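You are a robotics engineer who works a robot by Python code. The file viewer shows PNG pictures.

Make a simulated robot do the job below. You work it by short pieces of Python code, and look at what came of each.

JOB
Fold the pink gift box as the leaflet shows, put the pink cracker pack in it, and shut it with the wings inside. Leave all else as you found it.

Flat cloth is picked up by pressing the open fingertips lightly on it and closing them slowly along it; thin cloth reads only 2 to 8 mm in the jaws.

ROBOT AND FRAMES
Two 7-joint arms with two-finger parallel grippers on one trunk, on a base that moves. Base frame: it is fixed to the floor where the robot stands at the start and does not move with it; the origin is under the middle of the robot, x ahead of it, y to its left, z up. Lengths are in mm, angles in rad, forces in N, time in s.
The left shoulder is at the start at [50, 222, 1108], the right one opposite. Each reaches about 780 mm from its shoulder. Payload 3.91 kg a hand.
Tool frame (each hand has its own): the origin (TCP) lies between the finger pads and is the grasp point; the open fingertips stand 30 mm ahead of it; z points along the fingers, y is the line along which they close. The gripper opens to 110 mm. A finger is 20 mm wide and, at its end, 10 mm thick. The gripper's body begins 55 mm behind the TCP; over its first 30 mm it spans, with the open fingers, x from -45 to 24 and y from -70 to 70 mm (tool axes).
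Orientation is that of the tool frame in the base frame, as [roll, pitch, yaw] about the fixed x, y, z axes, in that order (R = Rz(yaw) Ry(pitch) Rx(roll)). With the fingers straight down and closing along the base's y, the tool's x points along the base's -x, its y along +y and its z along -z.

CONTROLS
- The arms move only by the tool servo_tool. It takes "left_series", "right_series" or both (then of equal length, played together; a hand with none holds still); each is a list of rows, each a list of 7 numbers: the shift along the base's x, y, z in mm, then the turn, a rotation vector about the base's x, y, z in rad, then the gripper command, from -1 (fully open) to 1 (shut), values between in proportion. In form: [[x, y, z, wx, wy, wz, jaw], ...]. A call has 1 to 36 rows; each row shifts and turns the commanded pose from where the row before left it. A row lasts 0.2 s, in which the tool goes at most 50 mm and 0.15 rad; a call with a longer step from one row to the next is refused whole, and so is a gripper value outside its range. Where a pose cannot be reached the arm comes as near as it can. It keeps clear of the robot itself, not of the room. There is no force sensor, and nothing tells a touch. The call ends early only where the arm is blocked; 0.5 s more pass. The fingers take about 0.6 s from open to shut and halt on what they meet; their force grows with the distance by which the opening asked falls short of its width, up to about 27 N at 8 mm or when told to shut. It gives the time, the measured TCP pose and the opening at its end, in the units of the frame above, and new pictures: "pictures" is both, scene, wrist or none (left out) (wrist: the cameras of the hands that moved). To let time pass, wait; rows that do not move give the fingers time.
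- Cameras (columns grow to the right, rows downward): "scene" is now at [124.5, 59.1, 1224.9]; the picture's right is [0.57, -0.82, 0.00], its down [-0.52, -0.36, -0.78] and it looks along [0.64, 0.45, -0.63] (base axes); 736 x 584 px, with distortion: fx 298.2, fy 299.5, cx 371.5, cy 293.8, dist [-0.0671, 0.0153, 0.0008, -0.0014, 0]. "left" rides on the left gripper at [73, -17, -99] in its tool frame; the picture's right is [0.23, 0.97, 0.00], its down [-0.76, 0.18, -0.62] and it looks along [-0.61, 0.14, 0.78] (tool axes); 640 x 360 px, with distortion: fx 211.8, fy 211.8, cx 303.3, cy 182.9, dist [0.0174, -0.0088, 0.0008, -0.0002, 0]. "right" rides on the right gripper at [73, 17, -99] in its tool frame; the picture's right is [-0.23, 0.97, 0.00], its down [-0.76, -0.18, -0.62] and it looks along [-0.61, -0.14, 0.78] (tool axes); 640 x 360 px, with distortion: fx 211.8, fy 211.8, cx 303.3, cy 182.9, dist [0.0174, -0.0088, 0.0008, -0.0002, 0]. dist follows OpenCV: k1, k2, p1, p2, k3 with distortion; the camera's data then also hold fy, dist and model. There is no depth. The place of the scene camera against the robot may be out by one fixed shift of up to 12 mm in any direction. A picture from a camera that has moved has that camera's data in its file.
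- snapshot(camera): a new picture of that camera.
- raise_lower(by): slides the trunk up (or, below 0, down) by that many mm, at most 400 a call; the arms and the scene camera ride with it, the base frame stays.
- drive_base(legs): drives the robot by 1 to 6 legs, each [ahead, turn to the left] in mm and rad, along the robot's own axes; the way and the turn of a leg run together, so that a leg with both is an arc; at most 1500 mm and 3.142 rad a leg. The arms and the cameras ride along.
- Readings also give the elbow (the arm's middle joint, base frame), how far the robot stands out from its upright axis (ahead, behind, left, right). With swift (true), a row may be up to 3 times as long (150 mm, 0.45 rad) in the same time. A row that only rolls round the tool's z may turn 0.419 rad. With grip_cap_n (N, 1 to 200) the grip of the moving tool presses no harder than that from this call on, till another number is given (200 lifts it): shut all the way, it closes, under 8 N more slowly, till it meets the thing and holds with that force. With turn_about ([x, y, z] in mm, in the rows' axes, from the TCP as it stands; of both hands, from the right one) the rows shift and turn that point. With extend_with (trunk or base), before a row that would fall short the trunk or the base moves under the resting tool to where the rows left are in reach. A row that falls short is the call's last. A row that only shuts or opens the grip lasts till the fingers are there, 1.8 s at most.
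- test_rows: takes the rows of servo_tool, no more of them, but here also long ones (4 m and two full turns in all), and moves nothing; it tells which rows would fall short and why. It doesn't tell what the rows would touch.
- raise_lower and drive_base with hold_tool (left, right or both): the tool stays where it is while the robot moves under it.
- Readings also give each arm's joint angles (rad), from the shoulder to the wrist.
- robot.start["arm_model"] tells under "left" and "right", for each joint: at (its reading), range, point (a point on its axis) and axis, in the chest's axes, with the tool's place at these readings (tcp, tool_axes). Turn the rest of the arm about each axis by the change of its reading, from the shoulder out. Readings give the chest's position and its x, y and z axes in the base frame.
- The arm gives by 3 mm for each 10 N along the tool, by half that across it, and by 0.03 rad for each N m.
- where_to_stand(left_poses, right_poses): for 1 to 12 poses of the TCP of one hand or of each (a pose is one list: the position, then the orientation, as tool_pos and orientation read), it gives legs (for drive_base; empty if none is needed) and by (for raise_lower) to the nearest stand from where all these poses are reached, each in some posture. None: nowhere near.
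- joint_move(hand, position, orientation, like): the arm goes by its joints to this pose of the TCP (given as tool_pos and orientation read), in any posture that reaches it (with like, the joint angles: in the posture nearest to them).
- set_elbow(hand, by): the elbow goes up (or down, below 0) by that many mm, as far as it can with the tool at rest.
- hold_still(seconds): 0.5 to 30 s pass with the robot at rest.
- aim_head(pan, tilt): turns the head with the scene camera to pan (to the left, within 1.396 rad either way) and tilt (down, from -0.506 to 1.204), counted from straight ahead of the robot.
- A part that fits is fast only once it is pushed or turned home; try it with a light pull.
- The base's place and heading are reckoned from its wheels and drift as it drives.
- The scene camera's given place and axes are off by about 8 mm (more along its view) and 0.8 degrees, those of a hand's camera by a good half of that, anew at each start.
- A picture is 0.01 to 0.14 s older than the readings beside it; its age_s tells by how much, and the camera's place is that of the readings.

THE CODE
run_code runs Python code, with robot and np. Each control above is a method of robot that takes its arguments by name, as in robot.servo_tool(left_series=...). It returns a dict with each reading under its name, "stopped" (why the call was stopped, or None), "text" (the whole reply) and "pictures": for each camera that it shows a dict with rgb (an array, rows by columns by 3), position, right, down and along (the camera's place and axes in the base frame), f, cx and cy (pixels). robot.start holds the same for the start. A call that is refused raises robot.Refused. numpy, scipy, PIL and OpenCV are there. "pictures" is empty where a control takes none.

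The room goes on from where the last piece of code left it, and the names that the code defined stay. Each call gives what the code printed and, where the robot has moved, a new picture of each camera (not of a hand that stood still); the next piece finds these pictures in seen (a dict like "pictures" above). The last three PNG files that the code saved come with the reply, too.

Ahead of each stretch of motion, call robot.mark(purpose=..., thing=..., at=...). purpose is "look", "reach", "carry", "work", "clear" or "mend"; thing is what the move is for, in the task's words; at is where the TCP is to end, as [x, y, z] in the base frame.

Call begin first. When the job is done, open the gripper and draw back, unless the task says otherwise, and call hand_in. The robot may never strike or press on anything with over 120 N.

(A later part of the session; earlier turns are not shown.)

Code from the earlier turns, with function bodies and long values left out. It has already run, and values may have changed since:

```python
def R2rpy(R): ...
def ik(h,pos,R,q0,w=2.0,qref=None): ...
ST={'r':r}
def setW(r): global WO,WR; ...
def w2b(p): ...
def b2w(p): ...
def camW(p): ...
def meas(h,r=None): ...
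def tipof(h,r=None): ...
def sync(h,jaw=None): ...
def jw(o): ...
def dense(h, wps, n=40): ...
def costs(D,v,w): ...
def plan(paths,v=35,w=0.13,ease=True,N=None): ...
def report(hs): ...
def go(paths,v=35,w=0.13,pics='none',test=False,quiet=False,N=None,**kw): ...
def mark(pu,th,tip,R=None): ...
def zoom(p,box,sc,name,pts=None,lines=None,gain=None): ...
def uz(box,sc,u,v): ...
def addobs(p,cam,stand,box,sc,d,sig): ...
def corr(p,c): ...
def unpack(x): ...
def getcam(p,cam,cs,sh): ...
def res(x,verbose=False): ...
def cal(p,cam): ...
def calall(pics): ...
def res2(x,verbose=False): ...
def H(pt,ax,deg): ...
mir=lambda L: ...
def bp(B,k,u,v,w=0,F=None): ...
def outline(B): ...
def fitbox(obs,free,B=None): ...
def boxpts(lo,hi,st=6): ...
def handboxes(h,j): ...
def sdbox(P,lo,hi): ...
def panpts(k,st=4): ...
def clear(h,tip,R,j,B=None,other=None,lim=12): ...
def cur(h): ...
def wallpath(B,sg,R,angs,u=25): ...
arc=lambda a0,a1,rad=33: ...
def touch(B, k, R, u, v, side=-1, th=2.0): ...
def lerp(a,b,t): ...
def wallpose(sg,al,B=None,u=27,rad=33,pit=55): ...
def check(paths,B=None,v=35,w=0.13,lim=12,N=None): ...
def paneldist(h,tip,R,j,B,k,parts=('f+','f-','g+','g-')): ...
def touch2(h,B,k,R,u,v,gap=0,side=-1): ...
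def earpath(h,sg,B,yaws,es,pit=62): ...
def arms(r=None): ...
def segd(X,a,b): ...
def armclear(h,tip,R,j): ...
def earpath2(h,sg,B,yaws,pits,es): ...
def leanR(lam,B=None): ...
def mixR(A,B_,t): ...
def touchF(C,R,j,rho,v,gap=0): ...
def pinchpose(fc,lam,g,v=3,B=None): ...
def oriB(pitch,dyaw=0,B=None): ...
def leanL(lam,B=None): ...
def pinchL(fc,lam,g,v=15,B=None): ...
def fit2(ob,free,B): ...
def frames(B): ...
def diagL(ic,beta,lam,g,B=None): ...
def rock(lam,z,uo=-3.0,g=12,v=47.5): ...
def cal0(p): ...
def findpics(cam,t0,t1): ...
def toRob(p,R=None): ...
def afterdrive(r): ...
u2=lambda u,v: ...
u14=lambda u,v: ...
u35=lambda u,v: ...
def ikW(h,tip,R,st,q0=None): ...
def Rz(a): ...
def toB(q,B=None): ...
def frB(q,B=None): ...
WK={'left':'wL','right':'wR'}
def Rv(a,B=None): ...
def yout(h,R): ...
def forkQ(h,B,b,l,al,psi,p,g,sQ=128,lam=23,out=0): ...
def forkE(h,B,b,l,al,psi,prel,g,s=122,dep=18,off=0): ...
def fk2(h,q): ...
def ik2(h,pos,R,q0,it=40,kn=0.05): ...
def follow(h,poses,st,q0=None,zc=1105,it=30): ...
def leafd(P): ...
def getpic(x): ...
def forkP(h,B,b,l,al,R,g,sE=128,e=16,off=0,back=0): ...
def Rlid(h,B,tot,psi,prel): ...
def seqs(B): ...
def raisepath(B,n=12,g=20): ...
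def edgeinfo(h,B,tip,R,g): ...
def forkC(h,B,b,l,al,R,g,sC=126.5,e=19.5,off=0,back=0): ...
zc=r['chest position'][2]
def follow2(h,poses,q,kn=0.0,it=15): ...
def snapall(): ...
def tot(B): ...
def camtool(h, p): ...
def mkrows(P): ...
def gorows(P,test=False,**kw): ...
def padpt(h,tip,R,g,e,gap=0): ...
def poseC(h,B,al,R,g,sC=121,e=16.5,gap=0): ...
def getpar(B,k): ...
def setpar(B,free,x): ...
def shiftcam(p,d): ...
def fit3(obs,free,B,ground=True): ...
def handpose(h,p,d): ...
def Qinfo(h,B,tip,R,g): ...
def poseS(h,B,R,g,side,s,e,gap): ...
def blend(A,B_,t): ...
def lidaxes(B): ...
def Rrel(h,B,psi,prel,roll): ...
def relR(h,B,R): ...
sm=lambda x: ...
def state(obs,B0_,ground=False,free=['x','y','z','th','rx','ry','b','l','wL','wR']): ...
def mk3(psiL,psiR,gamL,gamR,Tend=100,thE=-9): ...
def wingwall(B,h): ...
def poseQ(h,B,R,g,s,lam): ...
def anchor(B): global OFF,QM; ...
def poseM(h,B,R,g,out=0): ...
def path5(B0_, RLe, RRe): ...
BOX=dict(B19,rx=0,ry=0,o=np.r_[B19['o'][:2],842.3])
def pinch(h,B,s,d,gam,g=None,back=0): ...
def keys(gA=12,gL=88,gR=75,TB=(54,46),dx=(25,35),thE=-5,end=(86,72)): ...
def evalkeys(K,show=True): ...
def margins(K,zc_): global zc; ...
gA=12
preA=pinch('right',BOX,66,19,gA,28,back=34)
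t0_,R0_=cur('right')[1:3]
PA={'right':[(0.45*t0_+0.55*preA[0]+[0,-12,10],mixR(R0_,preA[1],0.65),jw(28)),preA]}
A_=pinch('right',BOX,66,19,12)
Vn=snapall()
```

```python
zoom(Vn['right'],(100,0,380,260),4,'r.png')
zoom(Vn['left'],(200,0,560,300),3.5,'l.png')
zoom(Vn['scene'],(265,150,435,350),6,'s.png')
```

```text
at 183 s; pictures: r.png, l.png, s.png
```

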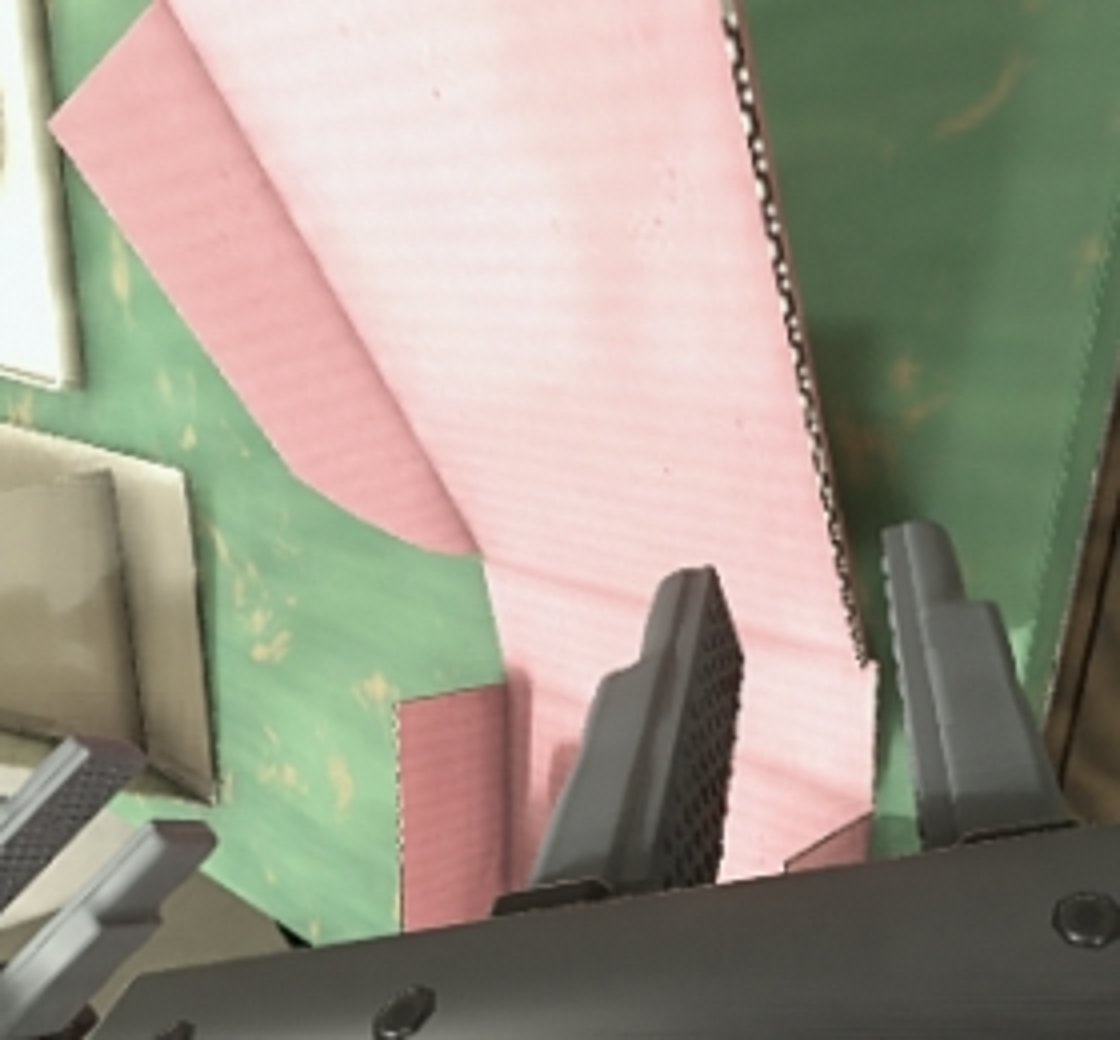

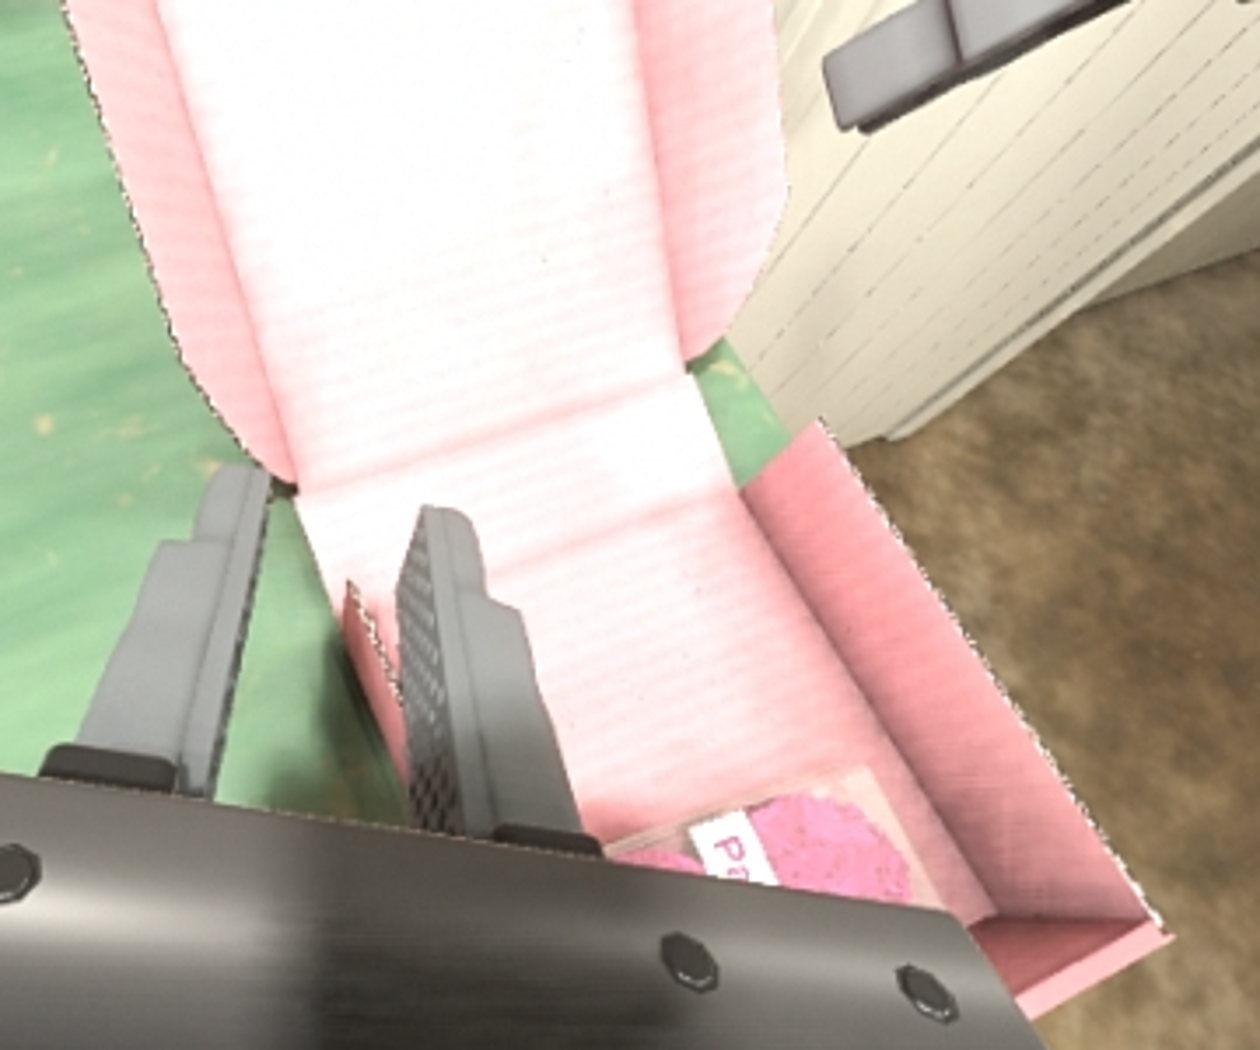

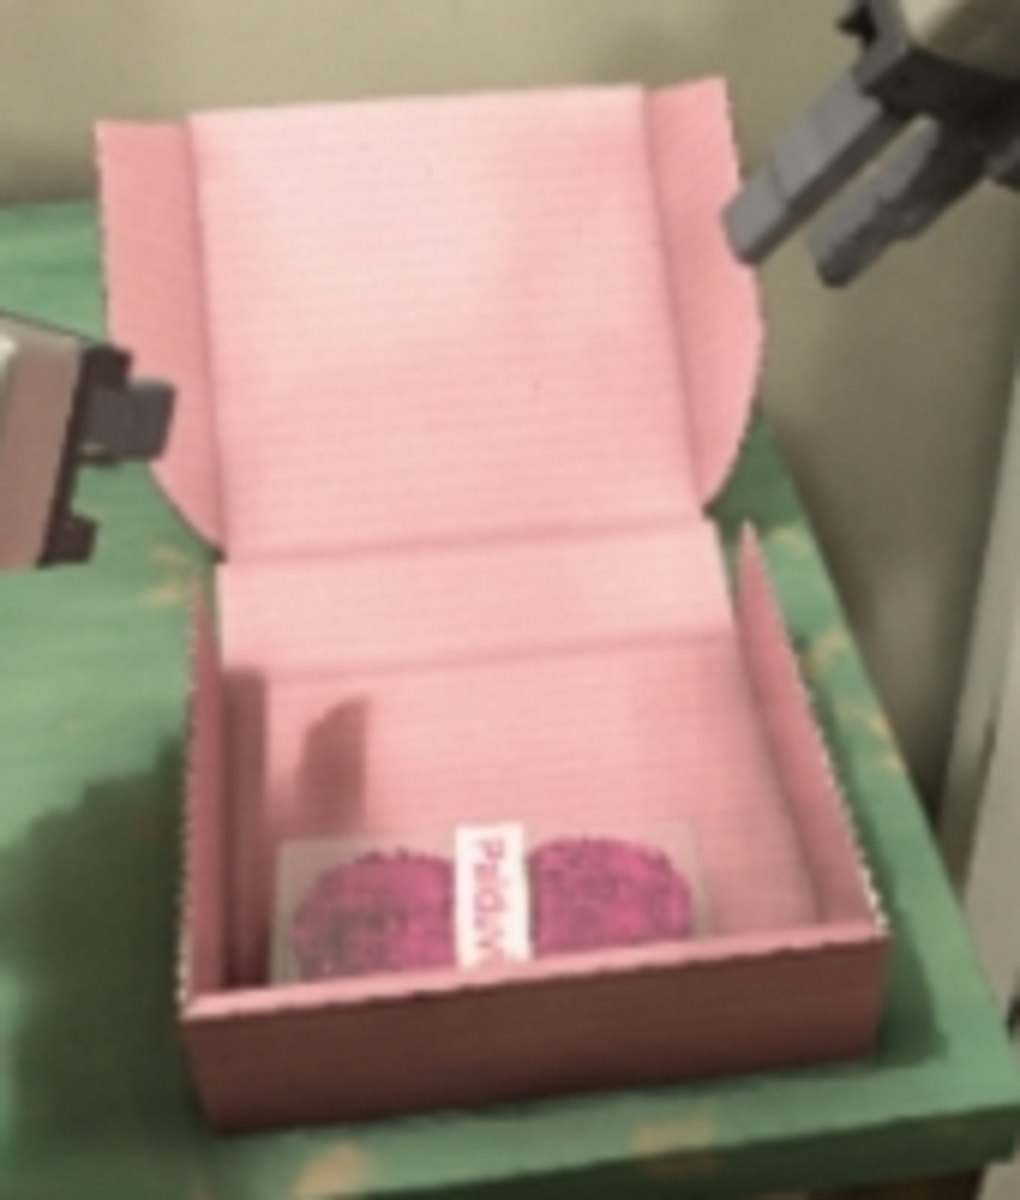

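```python
def mkobs(d=0):
    return [('right',Vn['right'],(100-d,0-d),4,{'wL':(48,124),'wL2':(297,478),'sLB':(397,703),'bBL':(505,684),'bTL':(483,561),'bTR':(876,664),'bBR':(872,812),'sRB':(785,864)}),
     ('left',Vn['left'],(200-d,0-d),3.5,{'wL2':(180,352),'wR2':(790,195),'bTL':(295,496),'bTR':(694,374),'bBR':(741,490),'sRB':(821,417),'sLB':(350,579),'fTR':(1175,937)}),
     ('scene',Vn['scene'],(265-d,150-d),6,{'wL':(96,122),'wR':(724,77),'wR2':(765,335),'bTL':(216,565),'bTR':(712,519),'sRB':(747,520),'fTL':(181,1017),'fTR':(889,932),'cL':(215,1133),'cR':(874,1054)})]
for d in (0,0.5):
    Bn,HP=state(mkobs(d),BOX,ground=True,free=['x','y','z','th','b','l','wL','wR'])
```

```text
{'x': '447.7±1.0', 'y': '-101.8±1.0', 'z': '842.5±0.5', 'th': '-0.1±0.2', 'b': '13.2±0.8', 'l': '20.2±1.1', 'wL': '47.5±1.6', 'wR': '53.7±2.1'} rms 0.48
{'left': [-0.1, 0.3, -2.3], 'right': [1.1, -0.4, 0.2], 'scene': [-0.4, 0.0, 0.2]}
left [-1.2 -0.1 -1.7] {-10: [44.9, -90.5, -33.4], 0: [57.2, -94.7, -39.0], 10: [69.4, -98.9, -44.7]} {'s': 14.9, 'lam': 107.6, 'w': 64.8} [ 22.4 -19.9  29.6]
right [2.  0.7 0.7] {-10: [60.0, -18.1, 8.3], 0: [70.1, -16.6, 8.0], 10: [80.2, -15.2, 7.6]} {'s': 82.7, 'lam': 56.2, 'w': -7.6} [32.5  8.3 -1.9]
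{'cL': [448.0, -17.0, 842.0], 'cR': [448.0, -187.0, 842.0], 'bBL': [619.0, -18.0, 842.0], 'bBR': [619.0, -187.0, 842.0]} lid 33.5
{'x': '448.3±1.0', 'y': '-101.3±1.0', 'z': '842.5±0.5', 'th': '-0.1±0.2', 'b': '13.3±0.8', 'l': '20.2±1.1', 'wL': '47.6±1.6', 'wR': '53.9±2.1'} rms 0.49
{'left': [-0.2, 0.5, -2.4], 'right': [1.1, -0.5, 0.2], 'scene': [-0.4, 0.0, 0.1]}
left [-1.3  0.1 -1.8] {-10: [44.5, -90.6, -33.8], 0: [56.8, -94.7, -39.5], 10: [69.0, -98.9, -45.2]} {'s': 14.3, 'lam': 107.5, 'w': 65.0} [ 22.4 -19.9  29.6]
right [2.1 0.6 0.6] {-10: [59.4, -18.6, 8.9], 0: [69.5, -17.1, 8.6], 10: [79.6, -15.7, 8.3]} {'s': 82.2, 'lam': 56.7, 'w': -8.2} [32.5  8.2 -1.9]
{'cL': [448.0, -16.0, 843.0], 'cR': [448.0, -186.0, 843.0], 'bBL': [620.0, -17.0, 843.0], 'bBR': [620.0, -186.0, 843.0]} lid 33.5
at 183 s; pictures: none, as the robot has not moved
```

```python
BOX,HP=state(mkobs(0.25),BOX,ground=True,free=['x','y','z','th','b','l','wL','wR'])
OFF={h:cur(h)[1]-HP[h][0] for h in HP}; print(OFF)
def pin(h,B,s,d,gam,g=None,back=0):
    t,R,j=pinch(h,B,s,d,gam,g,back); return (t+OFF[h],R,j)
P1={'right':[pin('right',BOX,66,19,12,28,back=22),pin('right',BOX,66,19,12,28,back=0)]}
print(P1['right'][0][0],P1['right'][1][0],cur('right')[1])
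check(P1,BOX,v=15,lim=7)
go(P1,v=15,test=True)
```

```text
{'x': '448.0±1.0', 'y': '-101.6±1.0', 'z': '842.5±0.5', 'th': '-0.1±0.2', 'b': '13.3±0.8', 'l': '20.2±1.1', 'wL': '47.6±1.6', 'wR': '53.8±2.1'} rms 0.48
{'left': [-0.1, 0.4, -2.3], 'right': [1.1, -0.5, 0.2], 'scene': [-0.4, 0.0, 0.1]}
left [-1.2  0.  -1.8] {-10: [44.7, -90.5, -33.6], 0: [57.0, -94.7, -39.3], 10: [69.2, -98.9, -45.0]} {'s': 14.6, 'lam': 107.6, 'w': 64.9} [ 22.4 -19.9  29.6]
right [2.1 0.6 0.6] {-10: [59.7, -18.3, 8.6], 0: [69.8, -16.9, 8.3], 10: [79.9, -15.4, 7.9]} {'s': 82.4, 'lam': 56.4, 'w': -7.9} [32.5  8.2 -1.9]
{'cL': [448.0, -17.0, 843.0], 'cR': [448.0, -187.0, 843.0], 'bBL': [620.0, -17.0, 843.0], 'bBR': [619.0, -186.0, 843.0]} lid 33.5
{'left': array([ 1.22, -0.01,  1.76]), 'right': array([-2.06, -0.61, -0.63])}
[ 707.3  -207.03  919.3 ] [ 713.08 -194.33  902.3 ] [ 699.35 -212.21  934.02]
3 right hand would fall short: row 2, 3 (row 2: the arm is stretched; short by 14.0 mm and 0.017 rad; no clear posture reaches the last pose from here; it does with the base 100.0 mm ahead and 0.0 to the left; it does with the tool turned by [0.279, -0.367, -0.262] rad about the base axes; with extend_with the robot looks for a place from which the rows are in reach)
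at 183 s; pictures: scene
```

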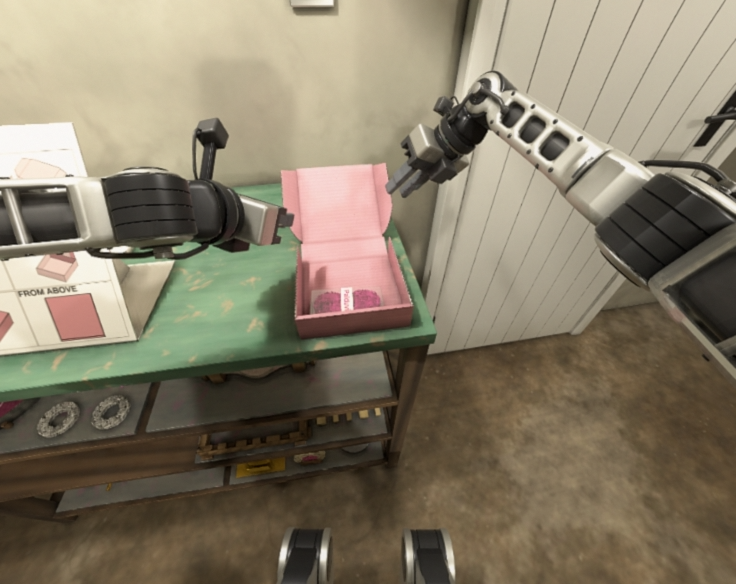

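```python
for gam,s,d in ((8,66,19),(4,66,19),(4,62,21),(0,62,21),(0,66,21),(-4,66,21)):
    P1={'right':[pin('right',BOX,s,d,gam,28,back=22),pin('right',BOX,s,d,gam,28,back=0)]}
    rows,ends,_=plan(P1,15,0.13)
    print(gam,s,d,robot.test_rows(right_series=rows['right'])['text'][:150])
for gA in (12,4):
    K=keys(gA=gA)
    for z_ in (zc,zc-30,zc-60,zc-90):
        print(gA,round(z_),margins(K,z_)[0])
```

```text
8 66 19 every row is in reach
4 66 19 every row is in reach
4 62 21 every row is in reach
0 62 21 every row is in reach
0 66 21 every row is in reach
-4 66 21 every row is in reach
12 1104  | l e23 j4 1.34..2.51 j5 -2.86 j6 1.78 j7 2.47 elbz 1174 | r e1408 j4 0.03..0.19 j5 -2.29 j6 2.01 j7 3.00 elbz 1095
12 1074  | l e29 j4 1.27..2.51 j5 -2.86 j6 1.80 j7 2.26 elbz 1152 | r e1297 j4 0.03..2.39 j5 -2.86 j6 2.01 j7 3.00 elbz 1042
12 1044  | l e43 j4 1.19..2.51 j5 -2.77 j6 1.76 j7 2.21 elbz 1141 | r e1292 j4 0.03..0.03 j5 -2.14 j6 2.01 j7 3.00 elbz 1065
12 1014  | l e49 j4 1.10..2.51 j5 -2.66 j6 1.75 j7 2.16 elbz 1126 | r e1240 j4 0.03..0.03 j5 -2.09 j6 2.01 j7 3.00 elbz 1049
4 1104  | l e23 j4 1.34..2.51 j5 -2.86 j6 1.78 j7 2.47 elbz 1174 | r e111 j4 0.52..2.39 j5 -2.86 j6 1.93 j7 2.51 elbz 935
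4 1074  | l e29 j4 1.27..2.51 j5 -2.86 j6 1.80 j7 2.26 elbz 1152 | r e91 j4 0.55..2.39 j5 -2.86 j6 1.92 j7 2.40 elbz 909
4 1044  | l e43 j4 1.19..2.51 j5 -2.77 j6 1.76 j7 2.21 elbz 1141 | r e58 j4 0.55..2.38 j5 -2.86 j6 1.92 j7 2.29 elbz 888
4 1014  | l e49 j4 1.10..2.51 j5 -2.66 j6 1.75 j7 2.16 elbz 1126 | r e40 j4 0.52..2.39 j5 -2.86 j6 1.91 j7 2.15 elbz 870
at 183 s; pictures: scene
```

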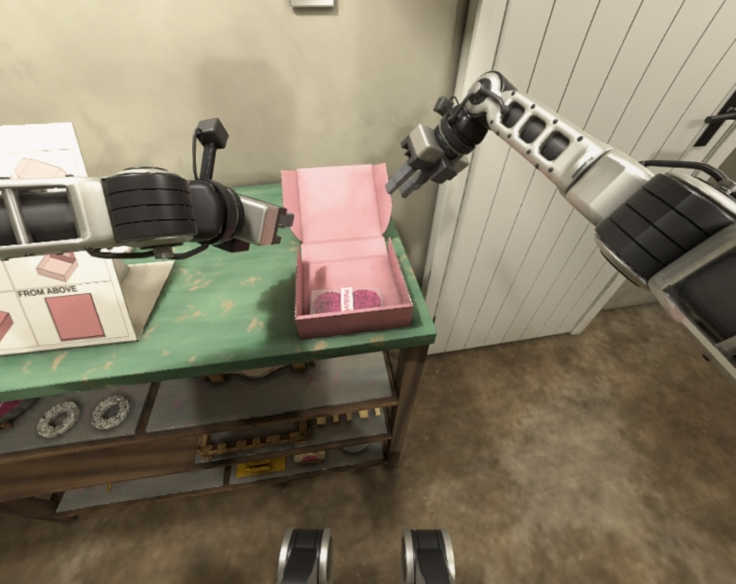

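```python
gA=6
for b,l in ((13.3,20.2),(28,32),(39,41),(50,50),(52,52)):
    B=dict(BOX,b=b,l=l); k=pinch('right',B,66,19,gA,3)
    print(b,l,np.round(k[0]),{a:v for a,v in clear('right',*k,B,None,22).items() if 'wR' not in a})
P1={'right':[pin('right',BOX,66,19,gA,28,back=22),pin('right',BOX,66,19,gA,28,back=0)]}
check(P1,BOX,v=12,lim=7)
go(P1,v=12,test=True)
```

```text
13.3 20.2 [ 715. -194.  903.] {'f+:l': 17.8, 'f-:l': 17.9}
28 32 [ 684. -194.  930.] {'f+:l': 17.8, 'f-:l': 17.9}
39 41 [ 655. -194.  941.] {'f+:l': 17.8, 'f-:l': 17.9}
50 50 [ 626. -194.  942.] {'f+:l': 17.8, 'f-:l': 17.9, 'body:sR': 0.5}
52 52 [ 620. -194.  941.] {'f+:l': 17.8, 'f-:l': 17.9, 'body:sR': 0.2}
5 every row is in reach
at 183 s; pictures: scene
```

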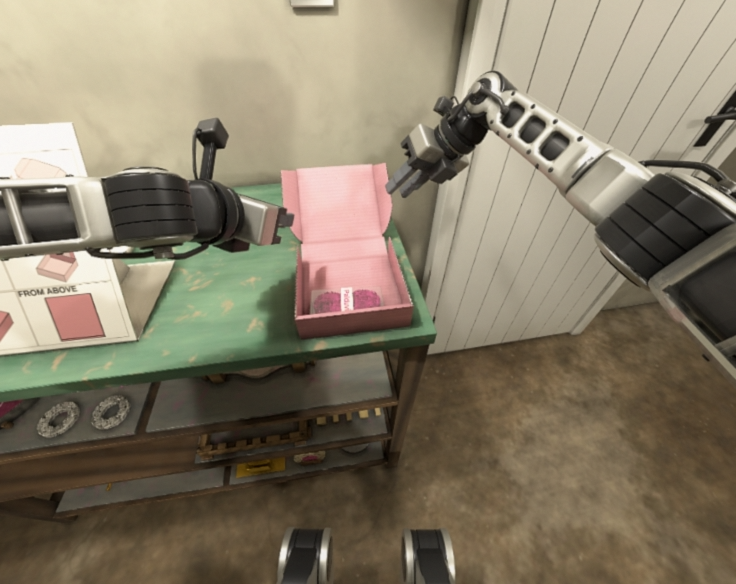

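```python
for gam,s,d in ((8,66,19),(9,66,19),(10,66,19),(8,70,19),(6,72,19),(6,76,19),(4,76,19),(4,80,19),(2,84,19),(0,88,19)):
    P1={'right':[pin('right',BOX,s,d,gam,28,back=22),pin('right',BOX,s,d,gam,28,back=0)]}
    rows,ends,_=plan(P1,12,0.13)
    cl=[]
    for b,l in ((45,46),(50,50)):
        B=dict(BOX,b=b,l=l); k=pinch('right',B,s,d,gam,3)
        cl.append({a:v for a,v in clear('right',*k,B,None,30).items() if 'sR' in a})
    f=follow2('right',P1['right'],np.array(ST['r']['right_joint angles']),0.0,it=15)
    print(gam,s,d,robot.test_rows(right_series=rows['right'])['text'][:60],cl,'j4 %.2f e%.1f'%(f[-1][0][3],f[-1][1]))
```

```text
8 66 19 every row is in reach [{'body:sR': 17.6}, {'body:sR': 1.6, 'body2:sR': 25.4}] j4 0.15 e0.1
9 66 19 right hand would fall short: row 4 (row 4: the arm is stretc [{'body:sR': 19.2}, {'body:sR': 2.4, 'body2:sR': 25.8}] j4 0.23 e4.2
10 66 19 right hand would fall short: row 3, 4 (row 3: the arm is str [{'body:sR': 20.8}, {'body:sR': 3.7, 'body2:sR': 26.4}] j4 0.09 e7.9
8 70 19 right hand would fall short: row 4 (row 4: joint 4 at its en [{'body:sR': 21.6}, {'body:sR': 4.1, 'body2:sR': 25.9}] j4 0.22 e4.1
6 72 19 every row is in reach [{'body:sR': 20.4}, {'body:sR': 3.0, 'body2:sR': 24.9}] j4 0.29 e0.0
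6 76 19 every row is in reach [{'body:sR': 24.4}, {'body:sR': 6.8, 'body2:sR': 25.7}] j4 0.13 e1.6
4 76 19 every row is in reach [{'body:sR': 21.3}, {'body:sR': 3.8, 'body2:sR': 24.2}] j4 0.39 e0.0
4 80 19 every row is in reach [{'body:sR': 25.3}, {'body:sR': 7.7, 'body2:sR': 25.0}] j4 0.29 e0.0
2 84 19 every row is in reach [{'body:sR': 26.3}, {'body:sR': 8.6, 'body2:sR': 24.3}] j4 0.39 e0.0
0 88 19 every row is in reach [{'body:sR': 27.3}, {'body:sR': 9.5, 'body2:sR': 23.5}] j4 0.46 e0.0
at 183 s; pictures: scene
```

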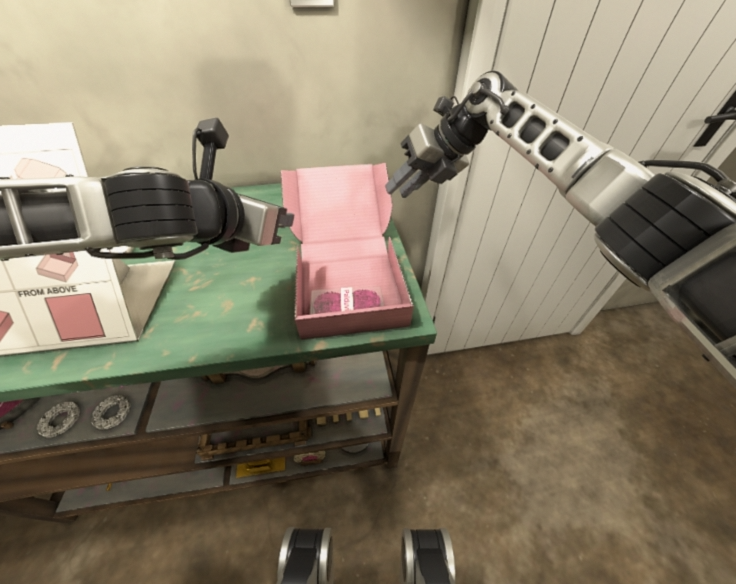

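```python
gA,sA=0,88
P1={'right':[pin('right',BOX,sA-4,19,gA+2,28,back=26),pin('right',BOX,sA,19,gA,28,back=0)]}
check(P1,BOX,v=14,lim=7)
go(P1,v=14,test=True)
mark('mend','pink gift box: right wing of the lid',*P1['right'][-1][:2])
go(P1,v=14)
Vn=snapall()
zoom(Vn['right'],(100,0,420,260),3.5,'r.png',lines=outline(BOX))
zoom(Vn['left'],(200,0,560,300),3.5,'l.png',lines=outline(BOX))
zoom(Vn['scene'],(265,130,465,350),5,'s.png',lines=outline(BOX))
```

```text
5 every row is in reach
right tip [ 733.13 -193.62  915.23] err [1.8  0.74 0.88] rot [-0.16  0.12  0.21] open 27.7 q [1.391, 0.084, -1.011, 0.419, -1.48, 1.082, -0.248]
t 184.1 stopped None
None
at 184 s; pictures: scene, right, r.png, l.png, s.png
```

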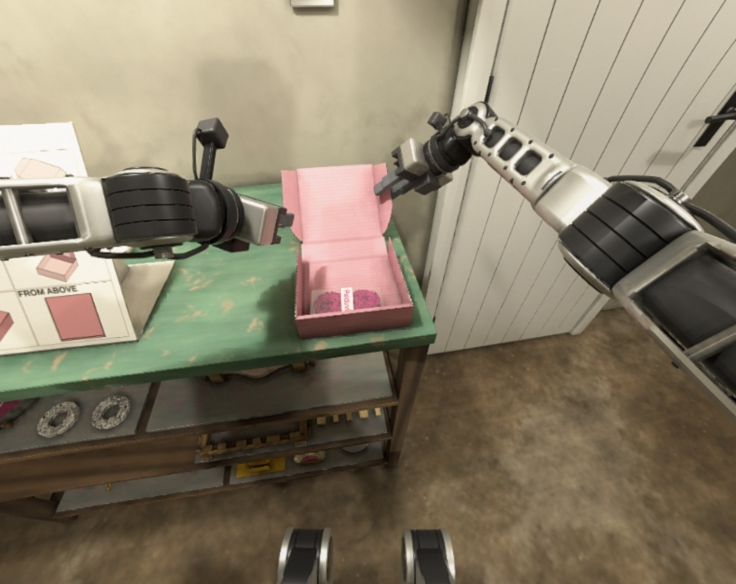

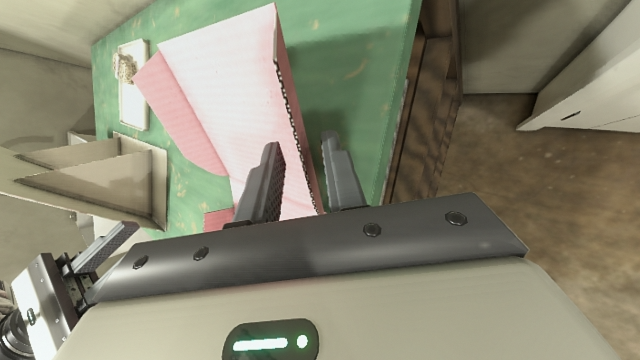

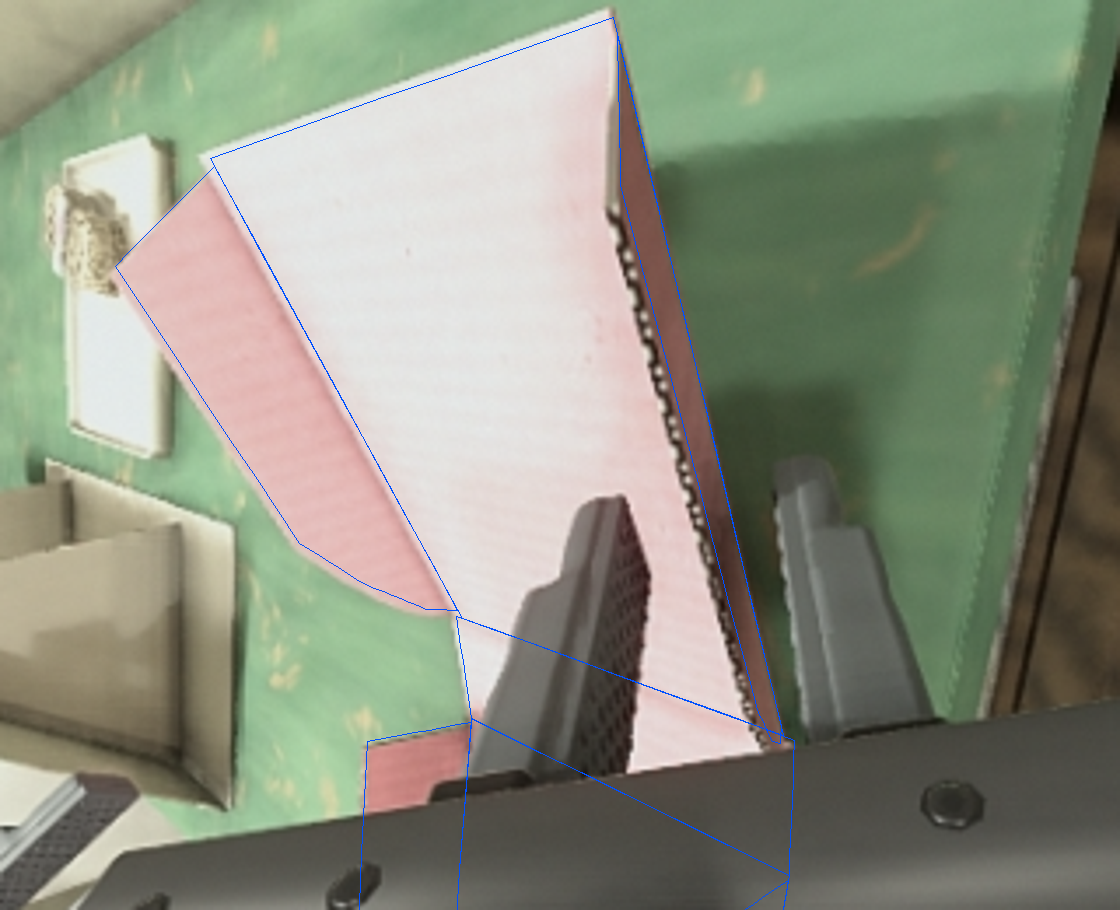

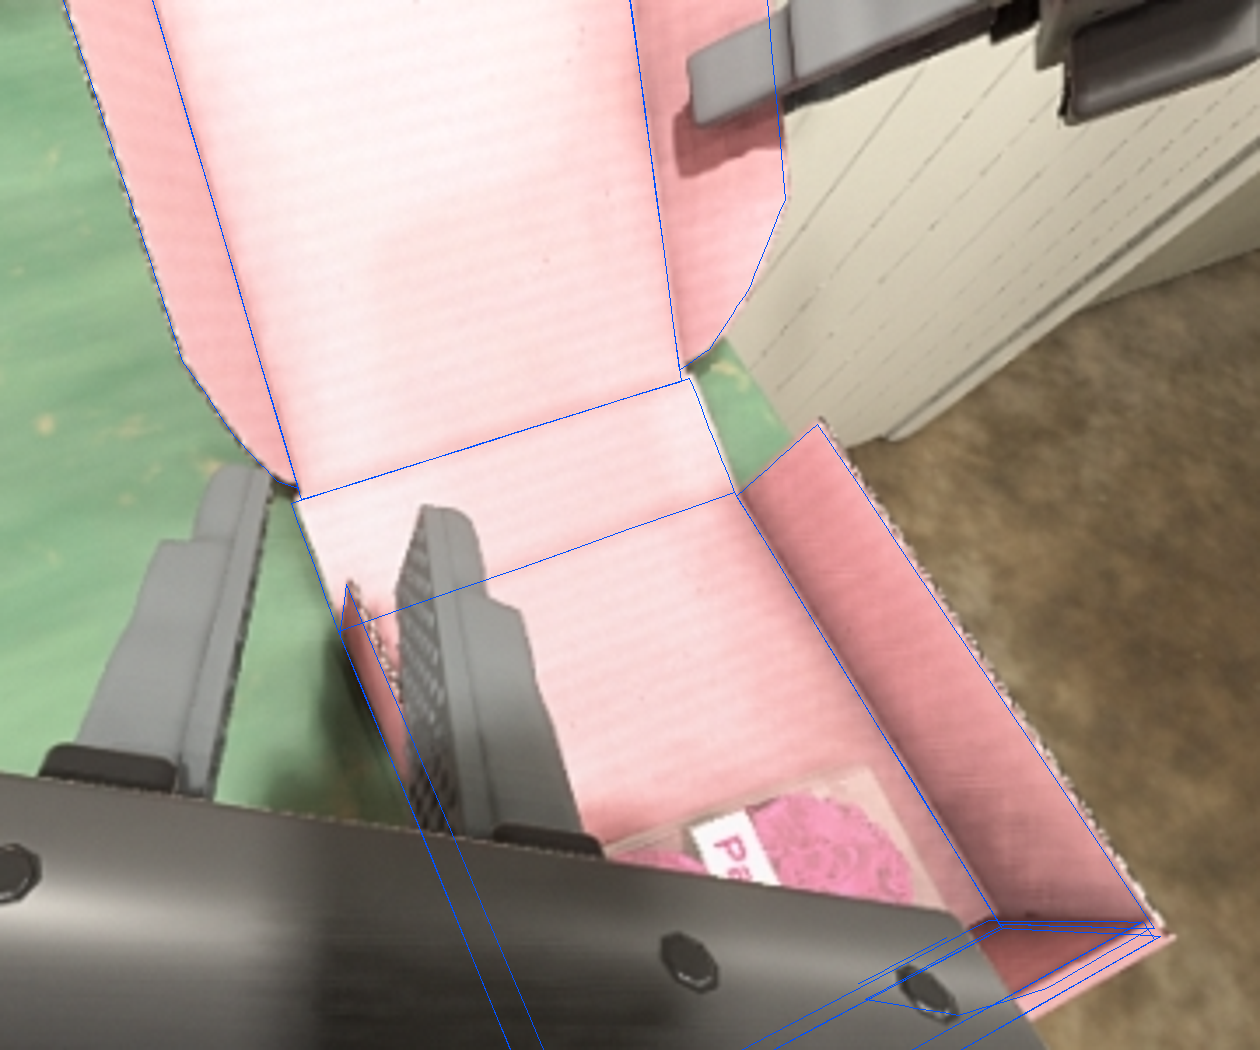

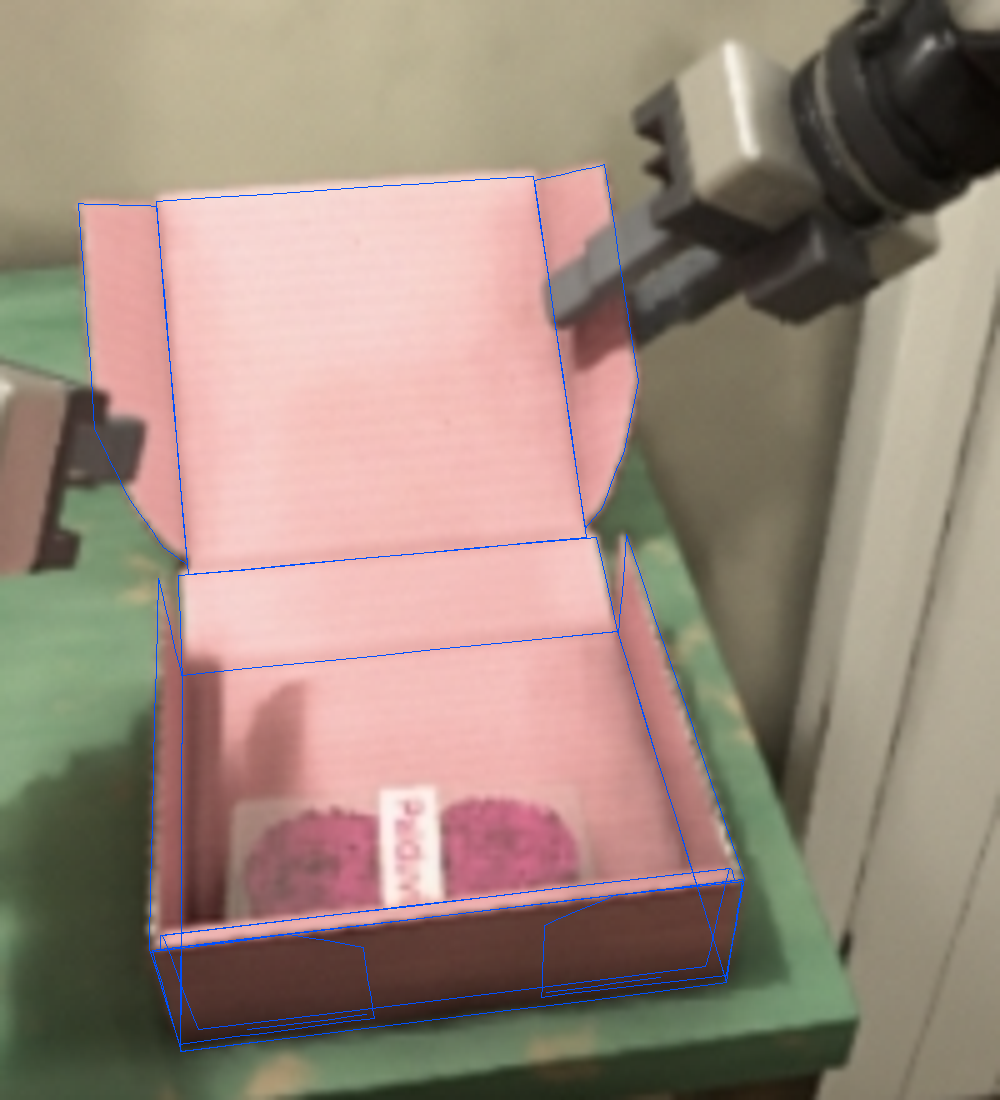

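```python
obs=mkobs(0.25)
obs[0]=('right',Vn['right'],(99.75,-0.25),3.5,{'wL':(113,270),'lBL':(203,157),'lBR':(612,8),'wR':(611,208),'wL2':(297,550),'bTL':(453,616),'sLB':(366,741),'bBL':(470,721)})
Bn,HP=state(obs,BOX,ground=True,free=['x','y','z','th','b','l','wL','wR'])
```

```text
right lBR [-0.   2.5]
right wR [-0.3 -1.9]
right wL2 [ 0.6 -1.6]
{'x': '448.4±1.0', 'y': '-102.4±1.0', 'z': '842.6±0.5', 'th': '-0.3±0.1', 'b': '13.1±0.9', 'l': '21.3±1.0', 'wL': '46.6±1.4', 'wR': '56.4±0.8'} rms 0.70
{'left': [0.0, -0.7, -2.3], 'right': [0.9, 1.0, -0.7], 'scene': [-0.4, -0.2, 0.2]}
left [-0.9 -1.2 -1.5] {-10: [45.2, -91.1, -33.6], 0: [57.3, -95.1, -39.1], 10: [69.4, -99.1, -44.7]} {'s': 16.2, 'lam': 106.9, 'w': 66.8} [ 22.1 -19.3  29.1]
right [2.5 1.7 0. ] {-10: [78.8, 25.1, 13.3], 0: [88.8, 25.3, 13.4], 10: [98.8, 25.4, 13.4]} {'s': 98.2, 'lam': 14.7, 'w': -13.2} [36.3  1.1  0.2]
{'cL': [449.0, -17.0, 843.0], 'cR': [448.0, -187.0, 843.0], 'bBL': [620.0, -19.0, 843.0], 'bBR': [619.0, -188.0, 843.0]} lid 34.4
at 184 s; pictures: none, as the robot has not moved
```

```python
BOX=Bn; OFF={h:cur(h)[1]-HP[h][0] for h in HP}; print(OFF)
def grab(h,B):
    # hand pose in the wing's frame (true pose = commanded - OFF)
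    T=np.eye(4); T[:3,:3]=cur(h)[2]; T[:3,3]=cur(h)[1]-OFF[h]
    return np.linalg.inv(frames(B)[WK[h]])@T
def held(h,B,G,j=1.0):
    T=frames(B)[WK[h]]@G; return (T[:3,3]+OFF[h],T[:3,:3],j)
GR=grab('right',BOX)
def ease(n,a=0.2):
    t=(np.arange(n)+0.5)/n; w=np.minimum(1,np.minimum(t,1-t)/a); w=np.cumsum(w); return w/w[-1]
def pathB(t,TB=(49,49)):
    tot0=BOX['b']+BOX['l']; T=tot0+(sum(TB)-tot0)*t
    dif=(BOX['l']-BOX['b'])*(1-t)+(TB[1]-TB[0])*t
    return dict(BOX,b=(T-dif)/2,l=(T+dif)/2)
BB=pathB(1)
gL=92
Lw=pin('left',BB,132,22,gL,26,back=62)
print(np.round(Lw[0]),np.round(Lw[1],2))
n=15; ts=ease(n)
L0=cur('left')[1:]
def leftB(t):
    # quadratic Bezier, keeping in front of the lid's sweep
    c=np.array([Lw[0][0]-45,Lw[0][1]+10,Lw[0][2]-15]); p=(1-t)**2*L0[0]+2*t*(1-t)*c+t*t*Lw[0]
    return (p,mixR(L0[1],Lw[1],t),jw(26))
tl=np.r_[ease(13),1,1]
PB={'right':[held('right',pathB(t),GR) for t in ts],'left':[leftB(t) for t in tl]}
for t,r_,l_ in zip(ts,PB['right'],PB['left']):
    B=pathB(t)
    print('%.0f'%tot(B),np.round(r_[0]),{a:v for a,v in clear('right',r_[0]-OFF['right'],r_[1],0.95,B,('left',*l_),16).items() if 'wR' not in a and ':l' not in a},np.round(l_[0]),clear('left',*l_,B,None,30))
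gorows(PB,test=True)
for h in PB:
    f=follow2(h,PB[h],np.array(ST['r'][h+'_joint angles']),0.0,it=10)
    print(h,np.round(f[-1][0],2),max(x[1] for x in f),min(leafd(x[2]) for x in f))
```

```text
{'left': array([0.87, 1.21, 1.51]), 'right': array([-2.55, -1.66, -0.02])}
[ 614.   -8. 1071.] [[ 0.72 -0.69  0.11]
 [-0.69 -0.72  0.02]
 [ 0.07 -0.1  -0.99]]
35 [ 730. -194.  916.] {} [602.  -4. 960.] {}
38 [ 727. -194.  920.] {} [599.  -4. 971.] {}
42 [ 721. -194.  927.] {} [594.  -3. 987.] {}
48 [ 714. -194.  934.] {} [ 591.   -2. 1003.] {}
53 [ 706. -194.  941.] {} [ 589.   -2. 1017.] {}
58 [ 697. -194.  946.] {} [ 588.   -2. 1029.] {}
64 [ 688. -194.  952.] {} [ 589.   -2. 1040.] {}
69 [ 679. -194.  956.] {} [ 592.   -3. 1050.] {}
74 [ 670. -194.  960.] {} [ 596.   -4. 1058.] {}
79 [ 660. -194.  962.] {} [ 601.   -5. 1064.] {}
85 [ 650. -194.  964.] {} [ 608.   -7. 1068.] {}
90 [ 640. -194.  965.] {} [ 612.   -8. 1071.] {}
94 [ 632. -194.  965.] {} [ 614.   -8. 1071.] {}
97 [ 627. -194.  965.] {} [ 614.   -8. 1071.] {}
98 [ 625. -194.  965.] {'body:sR': 15.3} [ 614.   -8. 1071.] {}
right max step 10.8 mm 0.093 rad
left max step 18.7 mm 0.090 rad
every row is in reach
right [ 0.78  0.67 -1.01  1.66 -2.14 -0.04 -0.09] 5.711513519171023e-12 523
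left [ 2.    0.35 -1.7   1.08 -1.33  1.73  0.12] 5.47749144639048e-13 195
at 184 s; pictures: scene
```

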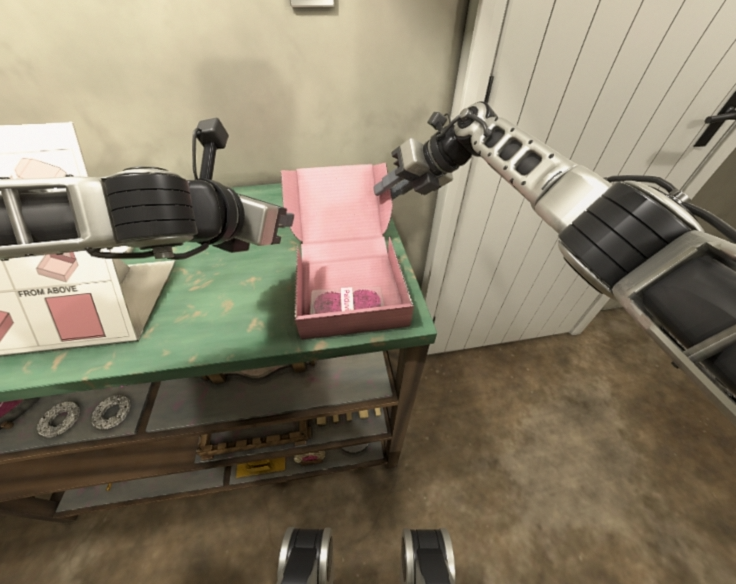

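```python
mark('mend','pink gift box: right wing of the lid',*cur('right')[1:3])
gorows({'right':[(cur('right')[1],None,1.0)]})
Vn=snapall()
zoom(Vn['right'],(100,0,420,260),3.5,'r.png',lines=outline(BOX))
zoom(Vn['left'],(200,0,560,300),3.5,'l.png',lines=outline(BOX))
```

```text
right tip [ 733.15 -193.71  915.13] err [1.87 0.62 0.78] rot [-0.16  0.12  0.38] open 0.8 q [1.391, 0.084, -1.012, 0.421, -1.48, 1.082, -0.25]
t 184.6 stopped None
None
at 185 s; pictures: scene, right, r.png, l.png
```

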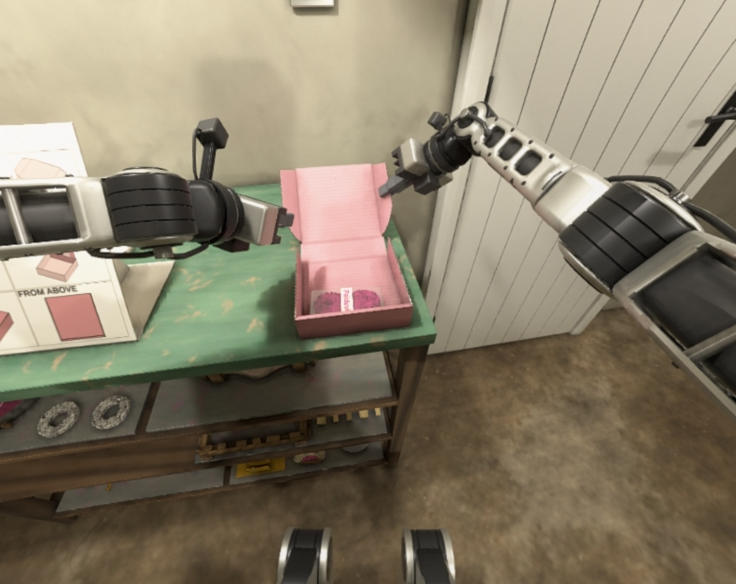

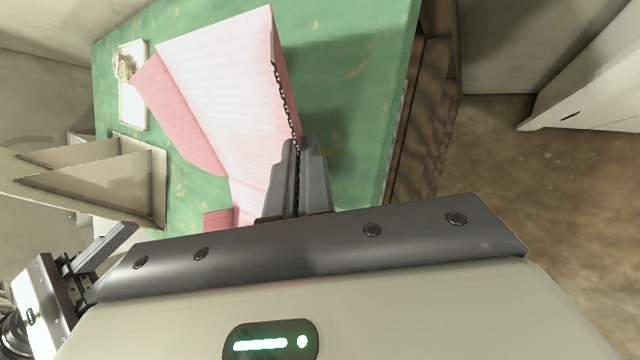

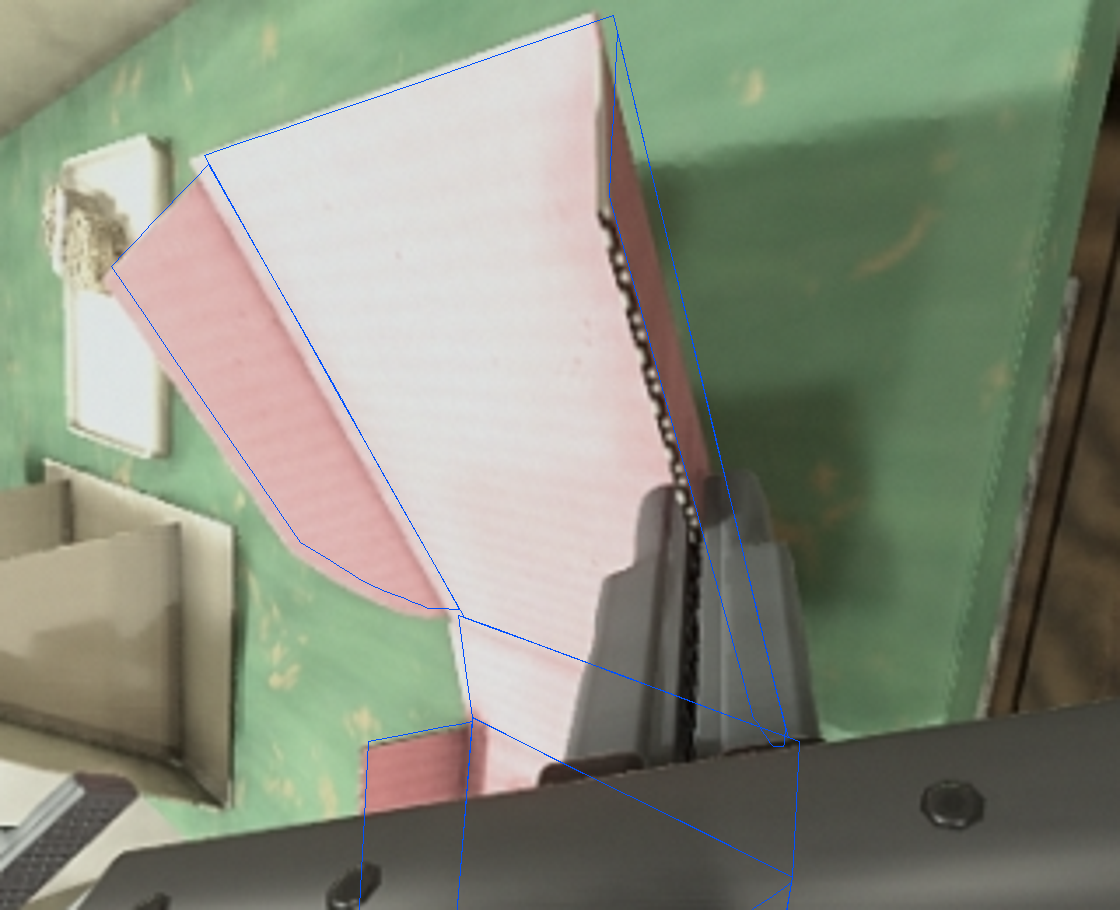

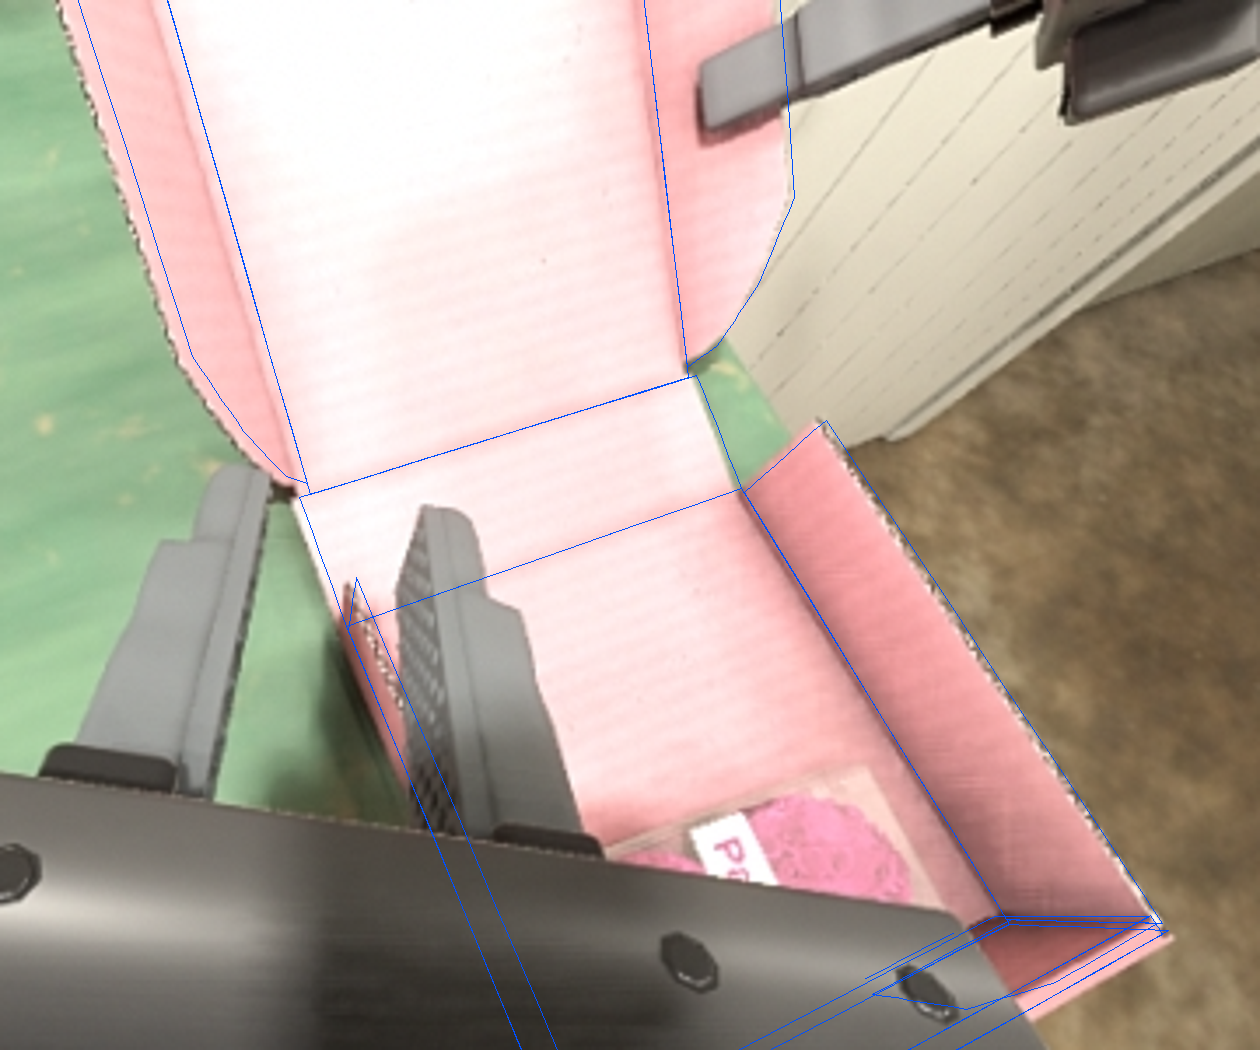

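```python
mark('work','lid of the pink gift box',*PB['right'][-1][:2])
gorows(PB)
Vn=snapall()
zoom(Vn['right'],(0,0,640,360),2,'r.png',lines=outline(BB))
zoom(Vn['left'],(0,0,640,360),2,'l.png',lines=outline(BB))
zoom(Vn['scene'],(245,90,465,350),4.5,'s.png',lines=outline(BB))
```

```text
right tip [ 626.06 -192.42  964.78] err [ 1.04  1.21 -0.19] rot [-0.06  0.29  0.19] open 0.8 q [0.798, 0.674, -1.026, 1.653, -2.114, -0.051, -0.108]
left tip [ 614.65   -8.07 1072.6 ] err [0.95 0.02 1.47] rot [-0.08  0.12  0.07] open 26.3 q [1.988, 0.347, -1.669, 1.075, -1.351, 1.745, 0.127]
t 188.0 stopped None
None
at 188 s; pictures: scene, right, left, r.png, l.png, s.png
```

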